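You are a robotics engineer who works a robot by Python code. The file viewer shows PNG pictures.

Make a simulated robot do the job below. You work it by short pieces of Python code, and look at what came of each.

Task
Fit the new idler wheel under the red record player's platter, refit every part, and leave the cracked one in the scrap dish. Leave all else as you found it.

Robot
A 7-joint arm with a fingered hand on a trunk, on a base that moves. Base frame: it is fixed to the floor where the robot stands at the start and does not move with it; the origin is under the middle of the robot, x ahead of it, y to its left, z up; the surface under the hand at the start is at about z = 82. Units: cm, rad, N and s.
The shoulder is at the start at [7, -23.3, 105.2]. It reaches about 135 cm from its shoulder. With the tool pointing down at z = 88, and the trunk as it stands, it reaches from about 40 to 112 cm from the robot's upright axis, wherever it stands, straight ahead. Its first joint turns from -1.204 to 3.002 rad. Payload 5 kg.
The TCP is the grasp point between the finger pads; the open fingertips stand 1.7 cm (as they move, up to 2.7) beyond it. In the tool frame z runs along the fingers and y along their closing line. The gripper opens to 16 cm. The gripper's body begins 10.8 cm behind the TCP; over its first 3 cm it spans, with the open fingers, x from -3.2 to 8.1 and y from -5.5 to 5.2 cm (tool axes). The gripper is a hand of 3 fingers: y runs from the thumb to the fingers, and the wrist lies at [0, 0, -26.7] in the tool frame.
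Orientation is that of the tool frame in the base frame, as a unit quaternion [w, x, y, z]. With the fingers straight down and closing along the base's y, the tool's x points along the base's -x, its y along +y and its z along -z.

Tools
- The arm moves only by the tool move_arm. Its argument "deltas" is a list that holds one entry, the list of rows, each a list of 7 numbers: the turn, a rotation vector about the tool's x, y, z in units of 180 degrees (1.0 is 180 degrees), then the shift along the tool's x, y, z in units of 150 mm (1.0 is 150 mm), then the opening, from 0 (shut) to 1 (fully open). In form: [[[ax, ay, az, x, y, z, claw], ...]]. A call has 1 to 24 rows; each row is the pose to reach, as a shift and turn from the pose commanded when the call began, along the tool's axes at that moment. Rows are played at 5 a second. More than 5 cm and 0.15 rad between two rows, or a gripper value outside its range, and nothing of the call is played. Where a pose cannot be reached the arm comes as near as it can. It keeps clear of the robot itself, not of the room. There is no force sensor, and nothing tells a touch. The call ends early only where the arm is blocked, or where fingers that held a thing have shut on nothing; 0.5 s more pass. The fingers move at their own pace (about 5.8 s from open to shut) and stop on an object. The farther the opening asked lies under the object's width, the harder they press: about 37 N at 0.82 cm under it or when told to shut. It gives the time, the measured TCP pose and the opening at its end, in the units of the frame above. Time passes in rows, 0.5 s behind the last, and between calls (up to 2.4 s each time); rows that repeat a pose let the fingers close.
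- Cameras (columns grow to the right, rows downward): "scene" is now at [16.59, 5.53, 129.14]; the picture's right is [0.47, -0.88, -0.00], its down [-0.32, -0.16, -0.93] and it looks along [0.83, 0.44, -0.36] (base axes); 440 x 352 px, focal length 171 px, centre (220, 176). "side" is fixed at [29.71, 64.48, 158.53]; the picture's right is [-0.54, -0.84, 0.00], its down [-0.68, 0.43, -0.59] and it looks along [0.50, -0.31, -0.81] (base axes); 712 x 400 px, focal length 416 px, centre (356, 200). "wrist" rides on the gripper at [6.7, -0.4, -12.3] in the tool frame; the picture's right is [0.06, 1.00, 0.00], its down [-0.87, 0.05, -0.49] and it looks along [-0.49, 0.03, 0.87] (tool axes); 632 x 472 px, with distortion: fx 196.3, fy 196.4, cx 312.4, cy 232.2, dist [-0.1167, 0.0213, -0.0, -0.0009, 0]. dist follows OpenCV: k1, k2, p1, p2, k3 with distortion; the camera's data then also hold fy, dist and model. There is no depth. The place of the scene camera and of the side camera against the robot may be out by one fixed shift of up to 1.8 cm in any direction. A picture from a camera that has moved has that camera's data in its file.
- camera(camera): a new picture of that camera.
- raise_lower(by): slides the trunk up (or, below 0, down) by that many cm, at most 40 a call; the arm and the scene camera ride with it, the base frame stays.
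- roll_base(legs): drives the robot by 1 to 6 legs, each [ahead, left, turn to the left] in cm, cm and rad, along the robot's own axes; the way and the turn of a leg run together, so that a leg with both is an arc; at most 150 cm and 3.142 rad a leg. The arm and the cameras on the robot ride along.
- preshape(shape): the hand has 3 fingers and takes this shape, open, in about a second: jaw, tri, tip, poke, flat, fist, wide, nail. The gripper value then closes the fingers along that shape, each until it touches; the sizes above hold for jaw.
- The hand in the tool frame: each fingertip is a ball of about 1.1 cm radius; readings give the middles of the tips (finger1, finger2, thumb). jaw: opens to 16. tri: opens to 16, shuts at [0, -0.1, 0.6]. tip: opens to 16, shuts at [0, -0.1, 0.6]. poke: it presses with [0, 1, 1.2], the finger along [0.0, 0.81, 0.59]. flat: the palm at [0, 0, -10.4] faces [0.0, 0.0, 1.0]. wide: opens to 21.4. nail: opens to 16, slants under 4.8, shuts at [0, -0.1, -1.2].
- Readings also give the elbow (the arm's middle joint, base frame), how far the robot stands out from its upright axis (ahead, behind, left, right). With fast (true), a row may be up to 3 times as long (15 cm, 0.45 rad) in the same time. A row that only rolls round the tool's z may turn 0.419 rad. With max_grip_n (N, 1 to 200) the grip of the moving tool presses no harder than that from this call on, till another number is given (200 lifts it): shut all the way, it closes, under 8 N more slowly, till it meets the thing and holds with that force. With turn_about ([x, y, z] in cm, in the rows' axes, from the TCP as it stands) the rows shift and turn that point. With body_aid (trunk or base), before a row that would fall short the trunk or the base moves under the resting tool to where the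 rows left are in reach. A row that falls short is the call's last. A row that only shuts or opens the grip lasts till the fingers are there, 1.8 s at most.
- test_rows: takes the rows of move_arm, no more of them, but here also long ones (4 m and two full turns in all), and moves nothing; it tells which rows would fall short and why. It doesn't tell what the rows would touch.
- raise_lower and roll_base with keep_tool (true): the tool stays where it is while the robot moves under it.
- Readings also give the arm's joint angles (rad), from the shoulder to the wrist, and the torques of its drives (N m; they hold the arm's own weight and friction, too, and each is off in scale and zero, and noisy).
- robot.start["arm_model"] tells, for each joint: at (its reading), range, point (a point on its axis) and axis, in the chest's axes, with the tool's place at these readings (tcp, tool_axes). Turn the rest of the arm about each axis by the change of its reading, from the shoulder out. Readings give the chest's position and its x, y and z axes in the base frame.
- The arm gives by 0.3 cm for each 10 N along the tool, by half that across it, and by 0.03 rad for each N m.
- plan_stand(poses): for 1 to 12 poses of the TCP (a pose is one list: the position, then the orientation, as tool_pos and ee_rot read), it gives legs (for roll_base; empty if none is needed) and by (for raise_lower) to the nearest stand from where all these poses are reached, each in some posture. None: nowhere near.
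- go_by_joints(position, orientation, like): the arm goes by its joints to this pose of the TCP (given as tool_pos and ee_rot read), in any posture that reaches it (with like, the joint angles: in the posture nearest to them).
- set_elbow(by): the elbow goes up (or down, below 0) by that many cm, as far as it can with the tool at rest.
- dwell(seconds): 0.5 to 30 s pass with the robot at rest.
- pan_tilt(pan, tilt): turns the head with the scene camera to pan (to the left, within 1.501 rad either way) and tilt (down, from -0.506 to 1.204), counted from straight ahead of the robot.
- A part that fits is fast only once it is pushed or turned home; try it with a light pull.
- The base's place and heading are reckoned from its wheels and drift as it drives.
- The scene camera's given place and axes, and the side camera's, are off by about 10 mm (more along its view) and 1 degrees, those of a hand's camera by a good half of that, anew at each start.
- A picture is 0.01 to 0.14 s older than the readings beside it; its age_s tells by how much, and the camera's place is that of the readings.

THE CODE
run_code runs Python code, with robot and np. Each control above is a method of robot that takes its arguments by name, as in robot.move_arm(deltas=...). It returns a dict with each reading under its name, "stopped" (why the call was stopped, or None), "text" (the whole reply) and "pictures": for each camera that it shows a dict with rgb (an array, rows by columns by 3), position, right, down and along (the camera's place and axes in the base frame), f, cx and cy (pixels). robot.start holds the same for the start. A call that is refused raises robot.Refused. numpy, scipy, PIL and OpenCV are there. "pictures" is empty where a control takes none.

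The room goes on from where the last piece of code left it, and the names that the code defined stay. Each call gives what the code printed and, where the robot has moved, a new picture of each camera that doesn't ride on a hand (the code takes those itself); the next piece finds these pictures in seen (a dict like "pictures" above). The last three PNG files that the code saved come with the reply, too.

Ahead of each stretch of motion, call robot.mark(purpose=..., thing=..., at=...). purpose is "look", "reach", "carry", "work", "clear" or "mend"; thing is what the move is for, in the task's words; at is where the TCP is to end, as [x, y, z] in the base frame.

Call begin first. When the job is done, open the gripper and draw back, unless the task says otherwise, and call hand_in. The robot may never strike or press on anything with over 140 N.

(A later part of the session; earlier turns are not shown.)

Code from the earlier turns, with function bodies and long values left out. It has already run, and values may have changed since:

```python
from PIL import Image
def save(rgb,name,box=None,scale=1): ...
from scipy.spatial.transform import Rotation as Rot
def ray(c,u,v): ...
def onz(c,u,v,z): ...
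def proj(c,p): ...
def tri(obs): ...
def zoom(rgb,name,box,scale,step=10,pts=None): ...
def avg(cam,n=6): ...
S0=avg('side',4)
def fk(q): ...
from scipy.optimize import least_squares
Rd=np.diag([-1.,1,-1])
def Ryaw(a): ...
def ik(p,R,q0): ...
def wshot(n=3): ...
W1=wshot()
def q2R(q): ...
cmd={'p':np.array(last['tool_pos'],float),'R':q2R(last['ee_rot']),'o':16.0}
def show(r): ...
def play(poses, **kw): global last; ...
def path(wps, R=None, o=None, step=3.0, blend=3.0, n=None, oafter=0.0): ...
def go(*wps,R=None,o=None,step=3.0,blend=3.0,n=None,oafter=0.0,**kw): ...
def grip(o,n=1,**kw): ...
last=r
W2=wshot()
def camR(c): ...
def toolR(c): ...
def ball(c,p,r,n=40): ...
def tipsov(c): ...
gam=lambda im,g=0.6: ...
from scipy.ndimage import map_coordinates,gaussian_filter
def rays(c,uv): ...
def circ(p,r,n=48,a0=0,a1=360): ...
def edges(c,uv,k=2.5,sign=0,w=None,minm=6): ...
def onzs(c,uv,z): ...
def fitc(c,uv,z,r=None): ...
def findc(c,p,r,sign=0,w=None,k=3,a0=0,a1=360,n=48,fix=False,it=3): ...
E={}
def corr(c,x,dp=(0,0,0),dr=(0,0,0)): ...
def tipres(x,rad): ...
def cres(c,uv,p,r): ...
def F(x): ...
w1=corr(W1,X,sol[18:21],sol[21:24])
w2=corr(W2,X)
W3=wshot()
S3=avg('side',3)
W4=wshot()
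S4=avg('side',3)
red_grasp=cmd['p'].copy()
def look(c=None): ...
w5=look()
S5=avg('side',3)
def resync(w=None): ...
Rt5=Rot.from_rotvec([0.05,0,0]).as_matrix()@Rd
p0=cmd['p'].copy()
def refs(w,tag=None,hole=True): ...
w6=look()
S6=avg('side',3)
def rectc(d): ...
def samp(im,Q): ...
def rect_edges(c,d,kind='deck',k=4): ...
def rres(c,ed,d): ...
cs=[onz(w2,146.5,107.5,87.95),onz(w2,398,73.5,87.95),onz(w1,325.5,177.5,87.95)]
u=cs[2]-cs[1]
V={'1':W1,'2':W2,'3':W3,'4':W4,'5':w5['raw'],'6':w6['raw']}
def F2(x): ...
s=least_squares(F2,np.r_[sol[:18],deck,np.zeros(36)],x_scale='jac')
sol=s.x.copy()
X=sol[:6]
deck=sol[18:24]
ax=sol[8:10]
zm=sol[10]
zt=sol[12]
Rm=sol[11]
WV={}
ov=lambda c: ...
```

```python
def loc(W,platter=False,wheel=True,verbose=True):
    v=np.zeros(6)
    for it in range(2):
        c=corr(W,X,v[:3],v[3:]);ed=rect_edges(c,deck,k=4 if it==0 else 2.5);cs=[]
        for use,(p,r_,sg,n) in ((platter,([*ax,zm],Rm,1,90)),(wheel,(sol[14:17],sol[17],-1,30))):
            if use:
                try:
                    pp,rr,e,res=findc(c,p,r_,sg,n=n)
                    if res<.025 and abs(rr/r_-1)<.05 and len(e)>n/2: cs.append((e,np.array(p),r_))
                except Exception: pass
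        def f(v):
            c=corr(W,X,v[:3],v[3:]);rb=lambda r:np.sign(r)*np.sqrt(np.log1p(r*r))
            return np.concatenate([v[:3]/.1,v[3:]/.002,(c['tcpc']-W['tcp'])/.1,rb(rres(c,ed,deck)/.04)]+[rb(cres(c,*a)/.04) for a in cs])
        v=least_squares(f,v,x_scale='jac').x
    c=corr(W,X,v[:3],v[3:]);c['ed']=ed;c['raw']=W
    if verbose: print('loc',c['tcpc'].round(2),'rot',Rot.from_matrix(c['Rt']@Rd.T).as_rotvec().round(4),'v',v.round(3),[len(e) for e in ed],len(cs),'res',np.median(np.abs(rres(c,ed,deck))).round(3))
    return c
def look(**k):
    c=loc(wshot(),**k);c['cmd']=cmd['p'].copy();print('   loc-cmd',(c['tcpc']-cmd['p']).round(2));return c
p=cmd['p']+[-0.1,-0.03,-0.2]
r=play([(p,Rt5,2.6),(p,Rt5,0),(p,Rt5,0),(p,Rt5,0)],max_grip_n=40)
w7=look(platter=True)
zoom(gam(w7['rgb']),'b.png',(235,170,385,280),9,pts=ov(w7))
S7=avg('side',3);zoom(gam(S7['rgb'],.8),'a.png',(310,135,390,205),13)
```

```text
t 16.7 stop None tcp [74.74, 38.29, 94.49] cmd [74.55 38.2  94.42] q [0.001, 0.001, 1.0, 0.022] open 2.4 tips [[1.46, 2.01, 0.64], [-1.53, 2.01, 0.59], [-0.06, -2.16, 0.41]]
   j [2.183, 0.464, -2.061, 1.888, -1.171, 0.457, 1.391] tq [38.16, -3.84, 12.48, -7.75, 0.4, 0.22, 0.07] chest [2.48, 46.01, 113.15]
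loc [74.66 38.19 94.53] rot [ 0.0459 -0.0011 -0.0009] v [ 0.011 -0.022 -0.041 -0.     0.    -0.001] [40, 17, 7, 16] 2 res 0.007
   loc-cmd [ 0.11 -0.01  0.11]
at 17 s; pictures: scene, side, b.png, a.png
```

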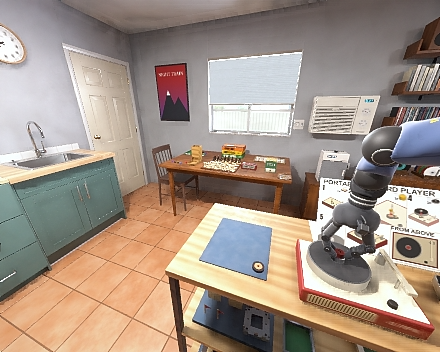

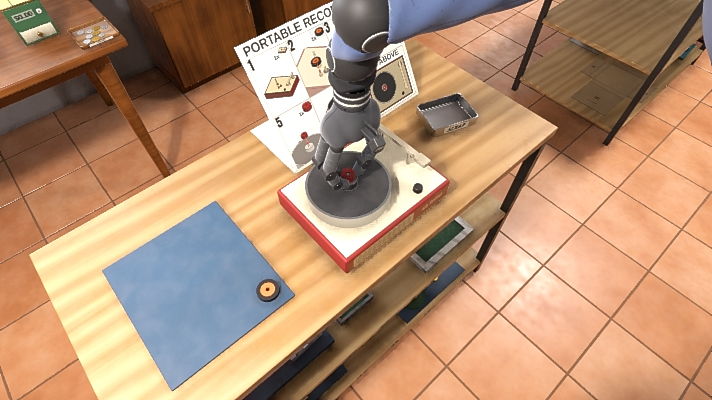

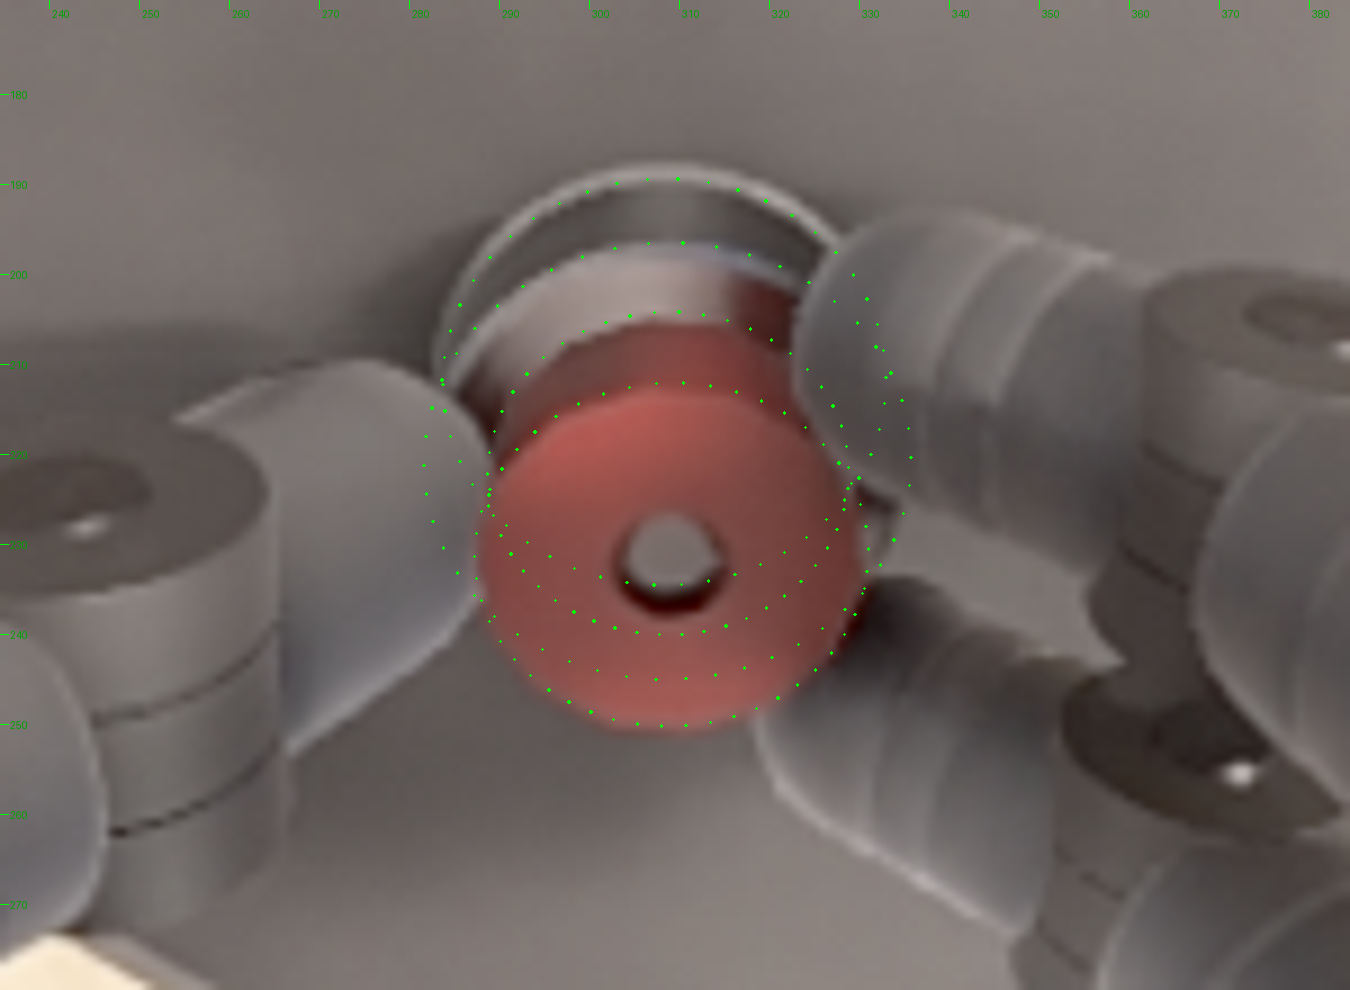

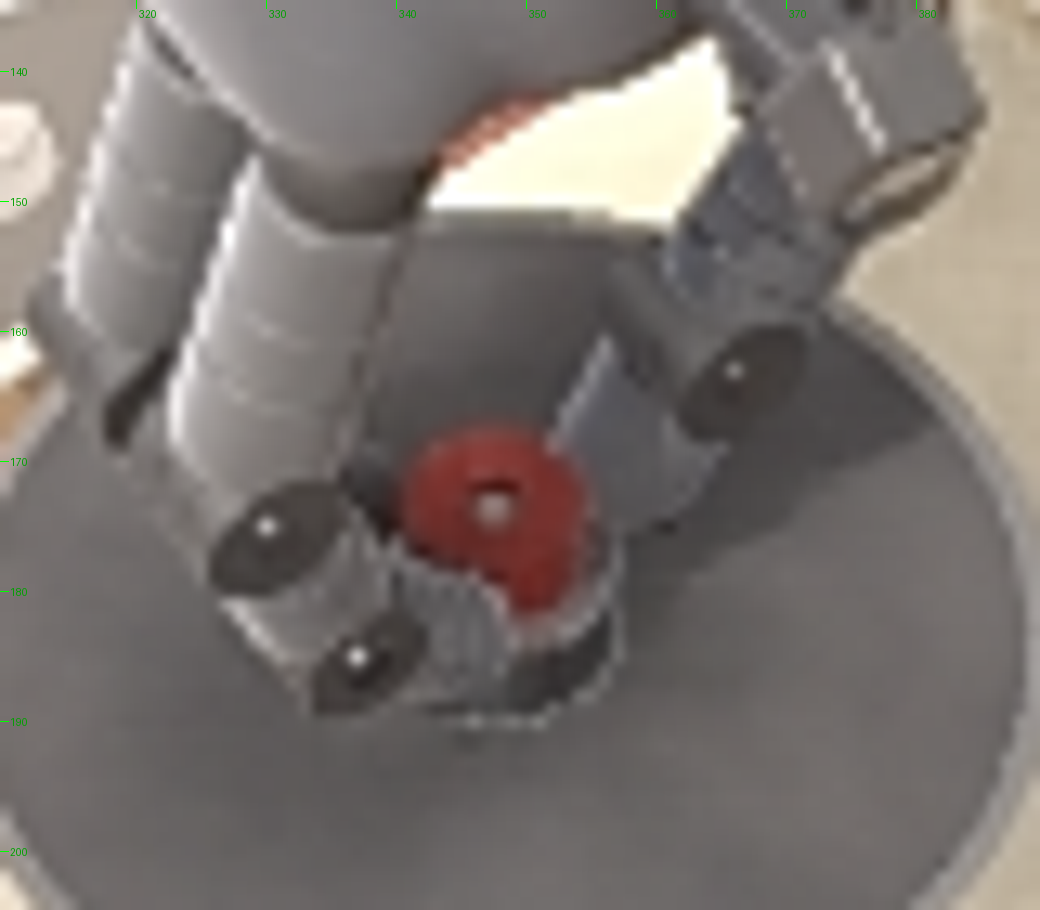

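```python
red_grasp=cmd['p'].copy()
robot.mark(purpose='work',thing="red cap, pulled off the spindle",at=[74.65,38.2,97.5])
r=play([(red_grasp+[0,0,z],Rt5,0) for z in (0.03,0.1,0.25,0.45,0.7,1.0,1.4,1.9,2.5,2.9,3.0)])
w8=look(platter=True)
zoom(gam(w8['rgb']),'b.png',(235,170,385,280),9)
S8=avg('side',3);zoom(gam(S8['rgb'],.8),'a.png',(310,135,390,205),13)
```

```text
t 19.1 stop stopped in row 11: the held thing left the tool; the commanded pose is now the measured one tcp [74.63, 38.38, 97.33] cmd [74.55 38.2  97.42] q [0.0, 0.001, 1.0, 0.023] open 0.27 tips [[1.49, 1.3, 0.54], [-1.45, 1.27, 0.57], [0.04, -1.27, 0.43]]
   j [2.22, 0.461, -2.056, 1.876, -1.185, 0.501, 1.382] tq [39.85, -3.33, 14.68, -9.19, 0.23, 0.21, 0.22] chest [2.5, 46.01, 113.14]
time: 19.1
tool_pos: [74.63, 38.38, 97.33]
ee_rot: [0.0, 0.001, 1.0, 0.023]
opening: 0.27
shape: tri
fingertips: [[1.49, 1.3, 0.54], [-1.45, 1.27, 0.57], [0.04, -1.27, 0.43]]
joint angles: [2.22, 0.461, -2.056, 1.876, -1.185, 0.501, 1.382]
joint torques: [39.85, -3.33, 14.68, -9.19, 0.23, 0.21, 0.22]
elbow: [51.3, 0.81, 143.23]
joints allow a turn about the tool's z of: [1.571, -4.538]
trunk travel left (down, up): [-52.2, 41.8]
robot x, y, heading: [1.7, 46.19, 0.0]
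stands out: [78.3, 28.0, 28.0, 54.9]
chest position: [2.5, 46.01, 113.14]
chest axes: [[1.0, -0.0005, -0.0045], [0.0005, 1.0, 0.003], [0.0045, -0.003, 1.0]]
head pan, tilt: [0.487, 0.36]
stopped in row 11: the held thing left the tool; the commanded pose is now the measured one
loc [74.65 38.25 97.32] rot [ 0.0473  0.0003 -0.0009] v [ 0.08  -0.038  0.023 -0.    -0.001 -0.001] [40, 24, 0, 5] 2 res 0.008
   loc-cmd [ 0.1   0.05 -0.1 ]
at 19 s; pictures: scene, side, b.png, a.png
```

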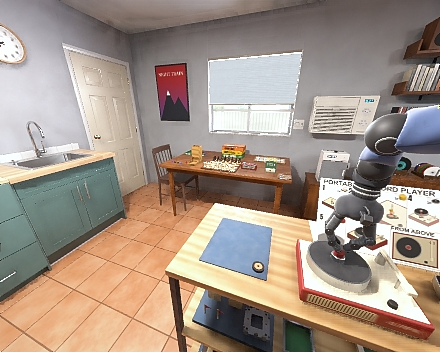

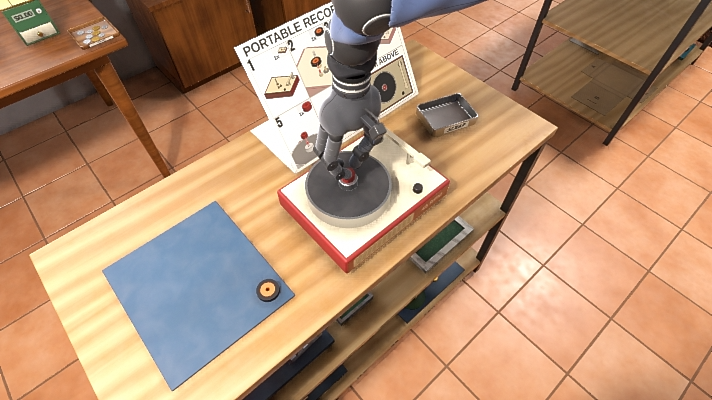

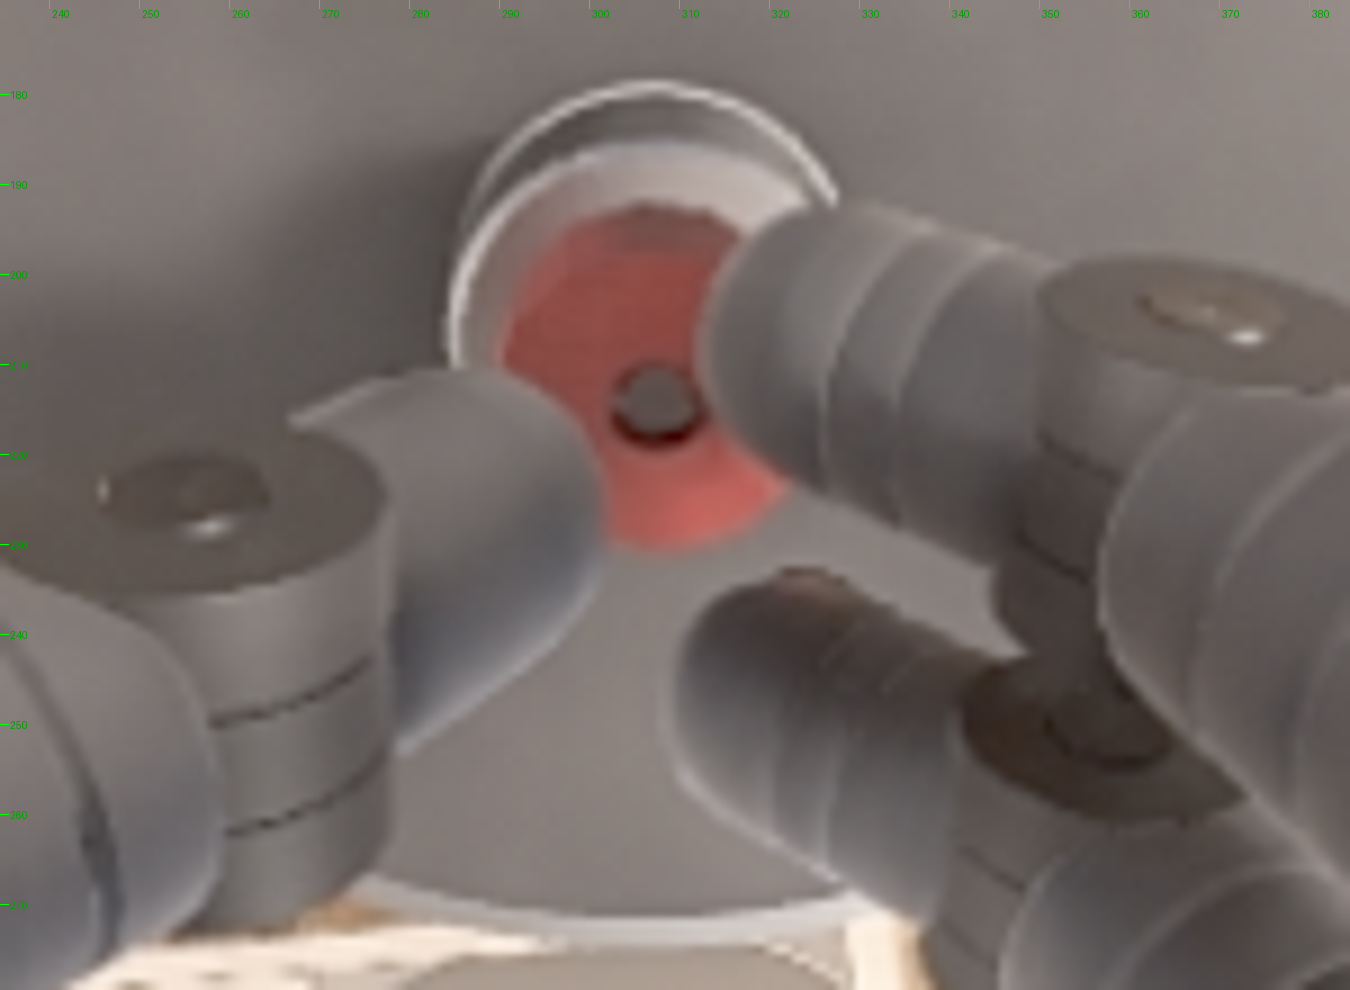

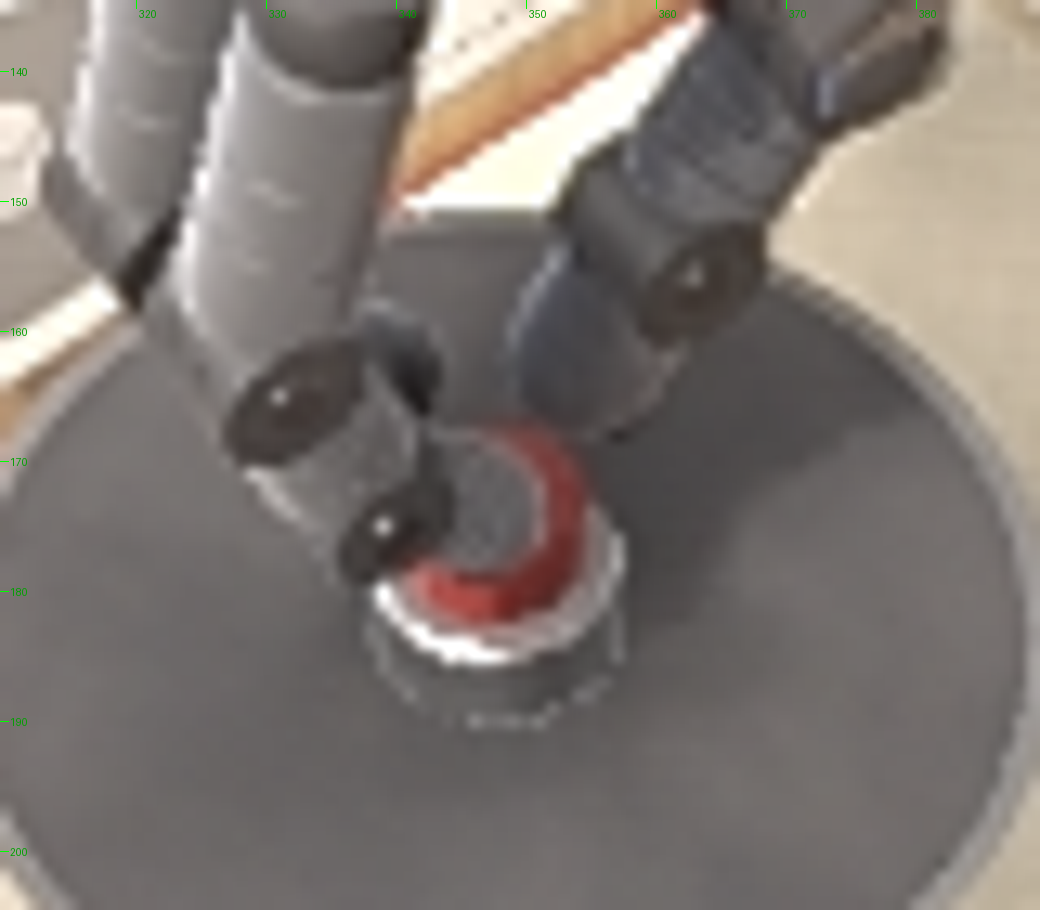

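```python
w8b=avg('wrist',6)
zoom(w8b['rgb'][::-1,::-1],'a.png',(280,70,390,205),9,0)
zoom(w7['rgb'][::-1,::-1],'b.png',(280,0,450,200),6,0)
d=np.abs(S8['rgb']-S0['rgb'])*4
zoom(d,'c.png',(240,100,490,310),5,0)
```

```text
at 19 s; pictures: a.png, b.png, c.png
```

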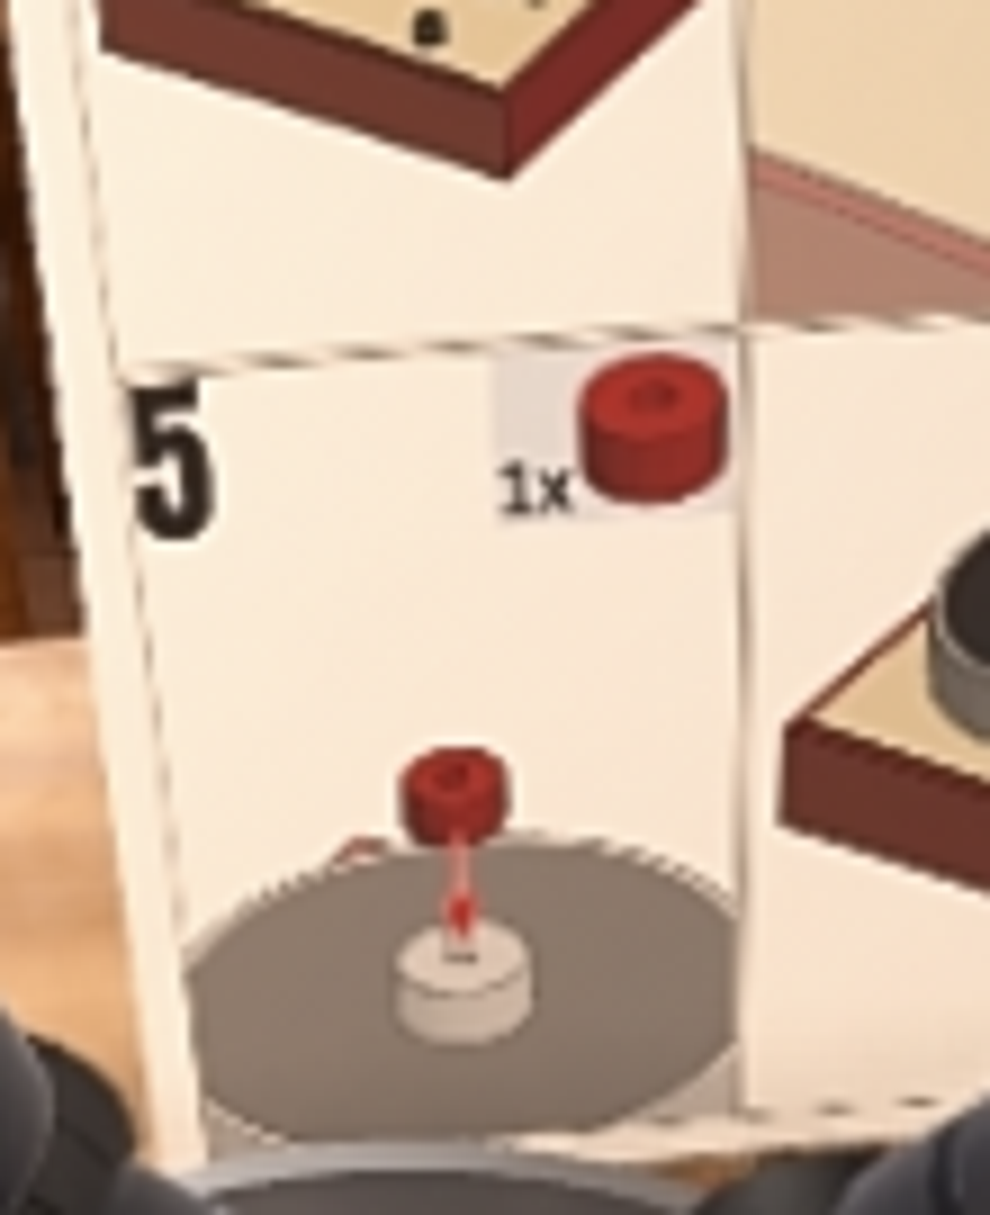

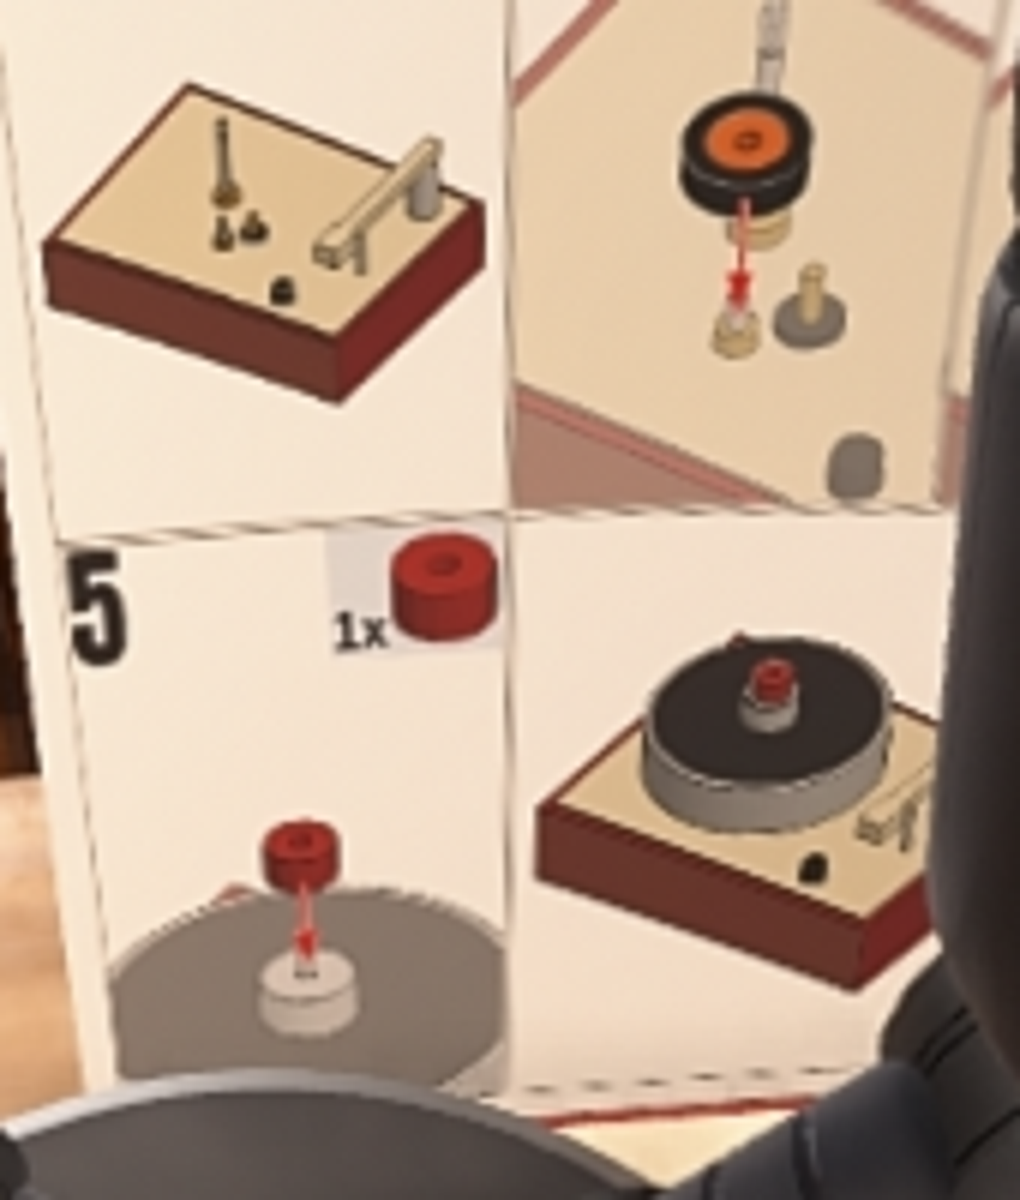

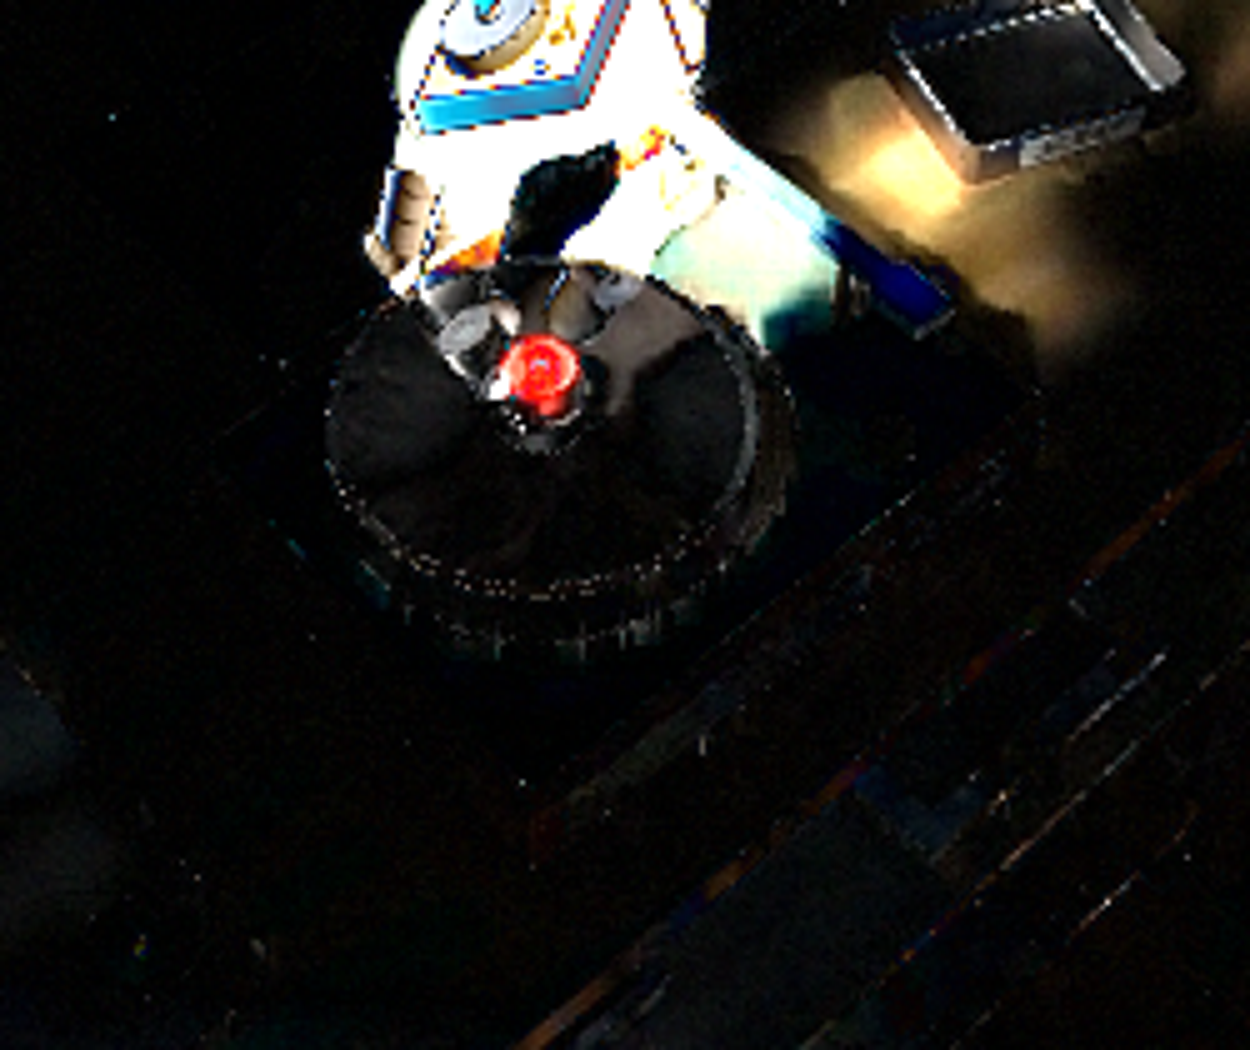

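```python
def adj(c,v):
    d=dict(c);Rc=Rot.from_rotvec(v[3:]).as_matrix()@camR(c);d['position']=c['position']+v[:3];d['right'],d['down'],d['along']=Rc.T;return d
Cn=rectc(deck)
obs=[(Cn[0],446.7,179),(Cn[1],346,257.7),(Cn[2],279.8,189.7),([*ax,zt],347.6,172.8),(sol[14:17],267,288.8)]
vs=least_squares(lambda v:np.r_[v[:3]/1.5,v[3:]/.02,np.concatenate([(proj(adj(S0,v),p)[0]-[a,b])/.5 for p,a,b in obs])],np.zeros(6)).x
for it in range(2):
    c=adj(S0,vs);ed=rect_edges(c,deck,k=2);e1=findc(c,[*ax,zm],Rm,1,k=1.5,n=90)[2];e2=findc(c,sol[14:17],1.4,-1,k=2)[2]
    e3=findc(c,[*ax,zt],1.4,-1,w=[1,-1,0],k=2,a0=-110,a1=50,fix=True)[2]
    f=lambda v:np.r_[v[:3]/1.5,v[3:6]/.02,rres(adj(S0,v[:6]),ed,deck+[0,0,0,v[6],v[6],0])/.1,v[6]/.05,cres(adj(S0,v[:6]),e1,np.r_[ax,zm],Rm+v[7])/.1,v[7]/.1,cres(adj(S0,v[:6]),e2,sol[14:17],1.4)/.1,(proj(adj(S0,v[:6]),[*ax,zt])[0]-[347.6,172.8])/.2]
    s=least_squares(f,np.r_[vs,0,0],loss='soft_l1');vs=s.x[:6]
print(s.x.round(3))
def tov(c,w,rad=(.99,.99,1.17)): return np.vstack([ball(c,w['tcpc']+w['Rt']@t,r_) for t,r_ in zip(w['tips'],rad)])
def mosaic(files,name,cols=2):
    ims=[Image.open(f).copy() for f in files];w=max(i.width for i in ims);h=max(i.height for i in ims)
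    M=Image.new('RGB',(w*cols,h*((len(ims)+cols-1)//cols)))
    for k,i in enumerate(ims):M.paste(i,(w*(k%cols),h*(k//cols)))
    M.save(name)
fs=[];fw=[]
for k,(S,w) in enumerate([(S3,WV['3']),(S4,WV['4']),(S6,WV['6']),(S7,w7)]):
    c=adj(S,vs);zoom(gam(S['rgb'],.8),f't{k}.bmp',(322,152,374,196),13,pts=np.vstack([tov(c,w),proj(c,circ([*ax,zt],1.4))]));fs.append(f't{k}.bmp')
    zoom(gam(w['rgb']),f'u{k}.bmp',(245,180,370,275),5.6,pts=tov(w,w));fw.append(f'u{k}.bmp')
mosaic(fs,'a.png');mosaic(fw,'b.png')
```

```text
[ 0.469  0.148 -0.267  0.007  0.008 -0.     0.042  0.004]
at 19 s; pictures: a.png, b.png
```

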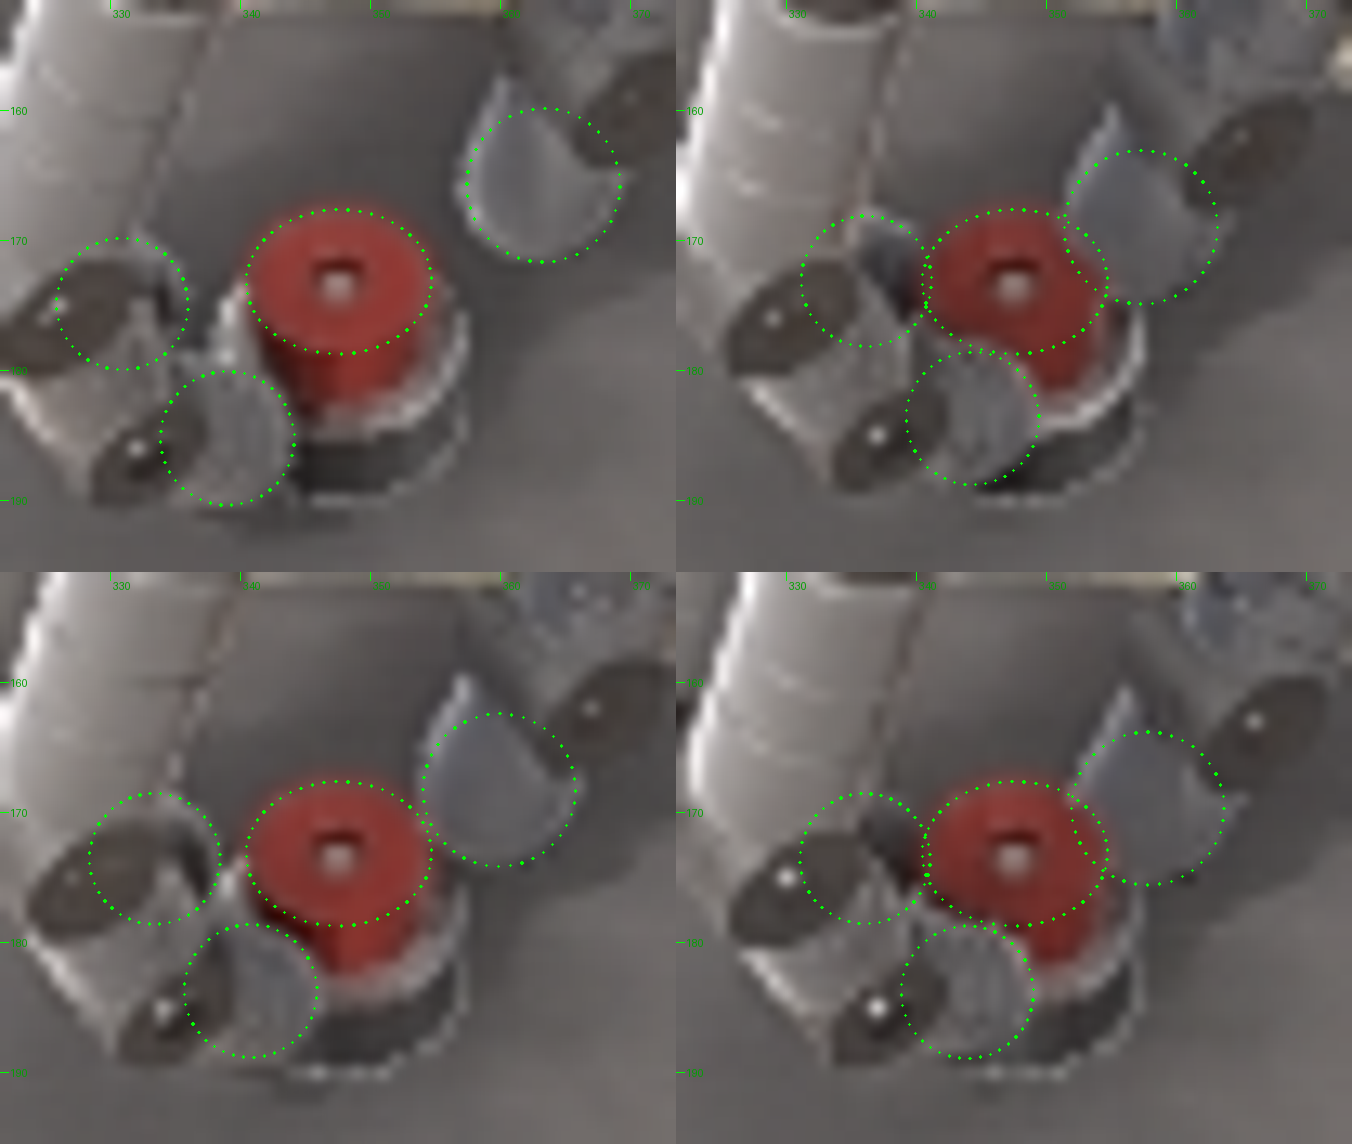

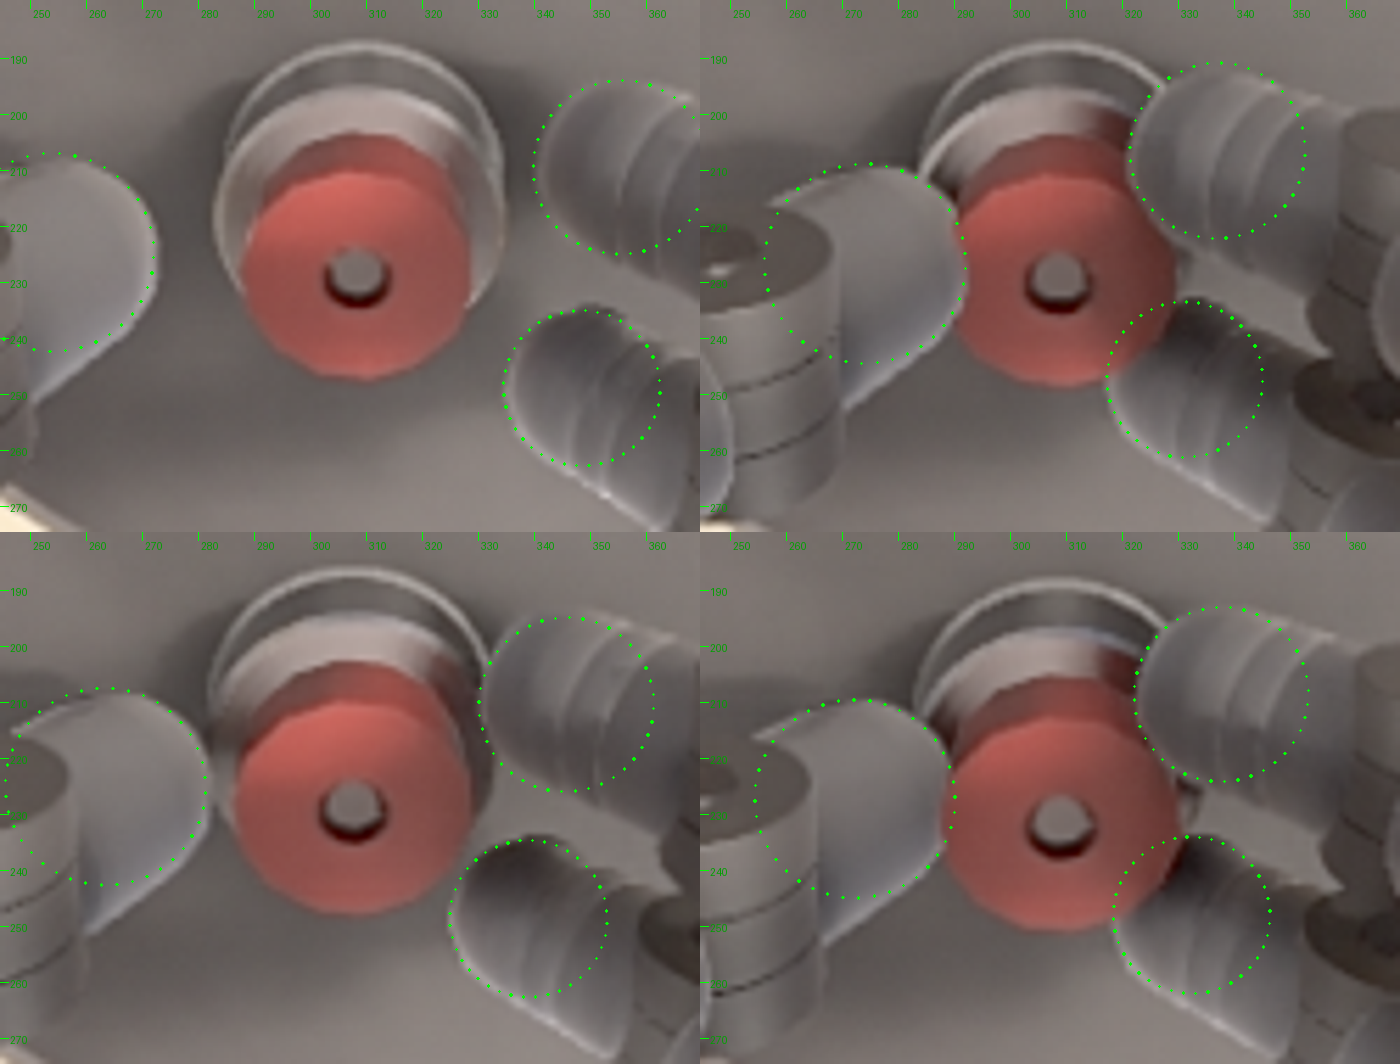

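```python
def resync(w):
    cmd['p']=w['tcpc'].copy();cmd['R']=w['Rt'].copy()
resync(w8)
robot.mark(purpose='mend',thing="red cap, gripped anew with the full squeeze",at=[74.65,38.22,94.55])
p0=cmd['p'].copy()
r=play([(p0,cmd['R'],3.0)]+path([[74.65,38.22,94.5]],R=Rt5,o=3.0,n=6),max_grip_n=200)
w9=look(platter=True)
```

```text
t 21.3 stop None tcp [74.64, 38.15, 94.4] cmd [74.65 38.22 94.5 ] q [0.0, 0.001, 1.0, 0.023] open 2.89 tips [[1.52, 2.51, 0.7], [-1.57, 2.52, 0.69], [0.07, -2.7, 0.56]]
   j [2.183, 0.466, -2.061, 1.888, -1.171, 0.459, 1.391] tq [40.91, -3.16, 14.33, -8.84, 0.35, 0.07, 0.18] chest [2.5, 46.0, 113.14]
loc [74.63 38.21 94.54] rot [ 0.0471  0.0008 -0.0015] v [-0.106 -0.072  0.043  0.     0.001 -0.002] [40, 18, 8, 13] 2 res 0.009
   loc-cmd [-0.02 -0.01  0.04]
at 21 s; pictures: scene, side
```

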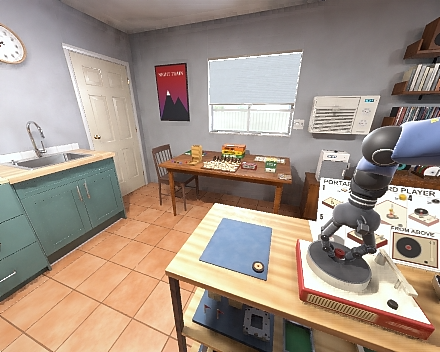

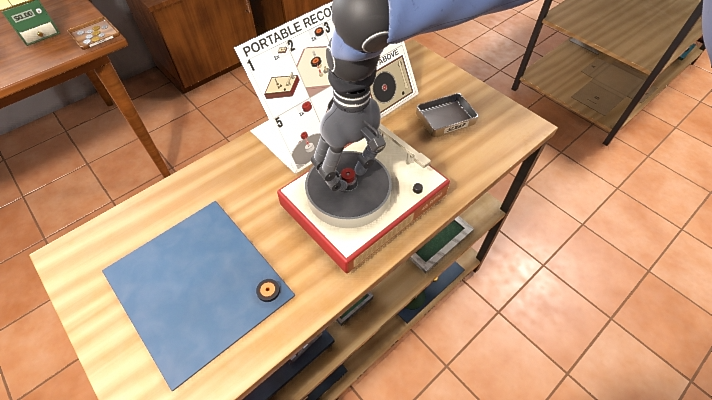

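```python
r=grip(0,5,max_grip_n=200)
print(r['text'][-300:])
r=robot.dwell(seconds=1.0);last=r;show(r)
w10=look(platter=True)
zoom(gam(w10['rgb']),'b.png',(235,170,385,280),9,pts=tov(w10,w10))
```

```text
t 23.2 stop None tcp [74.57, 38.24, 94.56] cmd [74.65 38.22 94.5 ] q [0.0, 0.002, 1.0, 0.023] open 1.94 tips [[1.52, 1.88, 0.58], [-1.57, 2.02, 0.61], [0.05, -2.07, 0.39]]
   j [2.183, 0.466, -2.059, 1.887, -1.171, 0.461, 1.391] tq [39.61, -3.1, 13.27, -8.08, 0.08, -0.18, 0.23] chest [2.47, 46.01, 113.14]
 tool's z of: [1.571, -4.538]
trunk travel left (down, up): [-52.2, 41.8]
robot x, y, heading: [1.7, 46.19, 0.0]
stands out: [78.2, 28.0, 28.0, 55.2]
chest position: [2.47, 46.01, 113.14]
chest axes: [[1.0, -0.0005, -0.0042], [0.0006, 1.0, 0.003], [0.0042, -0.003, 1.0]]
head pan, tilt: [0.487, 0.36]
t 24.2 stop None tcp [74.57, 38.24, 94.55] cmd [74.65 38.22 94.5 ] q [0.0, 0.001, 1.0, 0.026] open 1.88 tips [[1.52, 1.88, 0.58], [-1.53, 1.94, 0.67], [-0.02, -2.02, 0.38]]
   j [2.183, 0.468, -2.059, 1.888, -1.169, 0.461, 1.393] tq [39.74, -3.54, 13.4, -7.75, 0.12, -0.23, 0.13] chest [2.47, 46.01, 113.14]
loc [74.65 38.21 94.63] rot [ 0.0514  0.0007 -0.0027] v [-0.114  0.031 -0.085  0.001  0.001 -0.001] [40, 17, 6, 17] 2 res 0.01
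   loc-cmd [ 0.   -0.01  0.13]
at 24 s; pictures: scene, side, b.png
```

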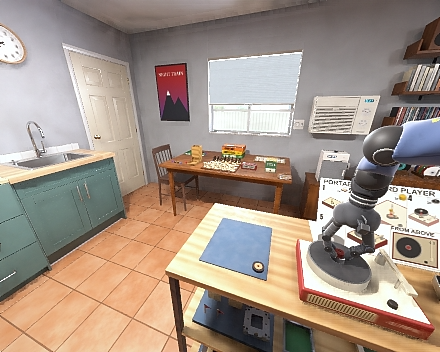

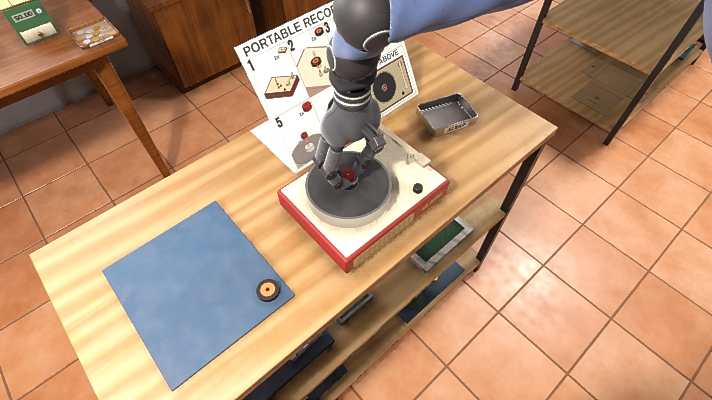

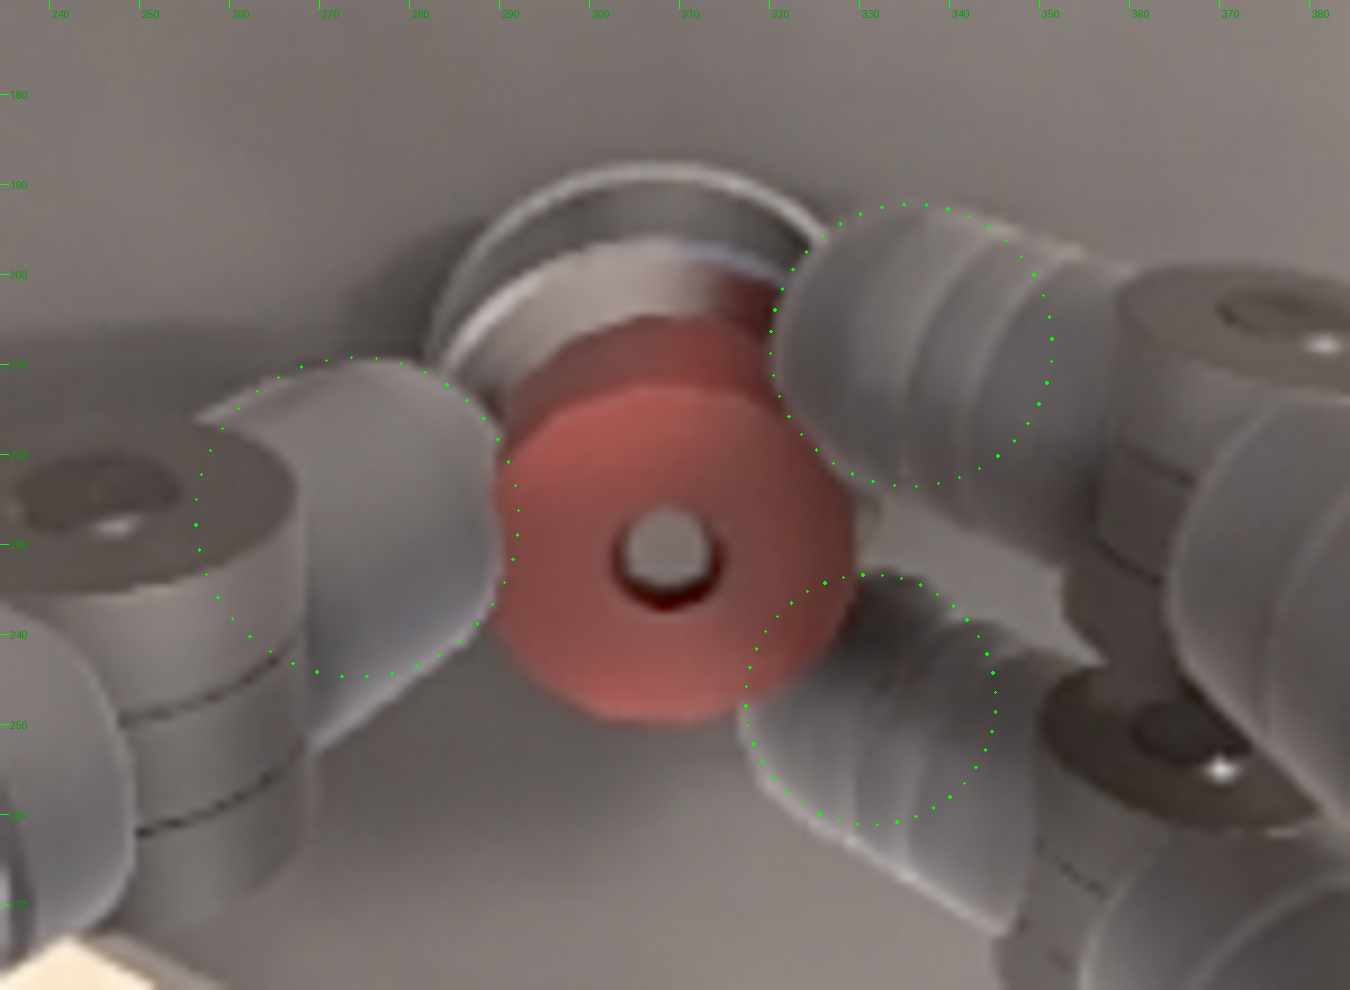

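```python
red_grasp=cmd['p'].copy()
robot.mark(purpose='work',thing="red cap, pulled off the spindle",at=[74.65,38.2,97.5])
r=go(red_grasp+[0,0,0.6],n=3)
w11=look(platter=True)
zoom(gam(w11['rgb']),'b.png',(235,170,385,280),9,pts=np.vstack([tov(w11,w11),ov(w11)]))
```

```text
t 25.3 stop None tcp [74.63, 38.22, 94.67] cmd [74.65 38.22 95.1 ] q [0.0, 0.001, 1.0, 0.025] open 1.73 tips [[1.46, 1.86, 0.7], [-1.53, 1.94, 0.67], [-0.02, -2.02, 0.38]]
   j [2.185, 0.468, -2.056, 1.888, -1.173, 0.463, 1.393] tq [47.04, -2.47, 19.42, -11.04, 1.04, -0.42, 0.09] chest [2.62, 45.9, 113.26]
loc [74.65 38.22 94.7 ] rot [ 0.0506  0.0026 -0.0034] v [-0.022 -0.05   0.079  0.     0.    -0.002] [40, 10, 6, 18] 2 res 0.007
   loc-cmd [-0.  -0.  -0.4]
at 25 s; pictures: scene, side, b.png
```

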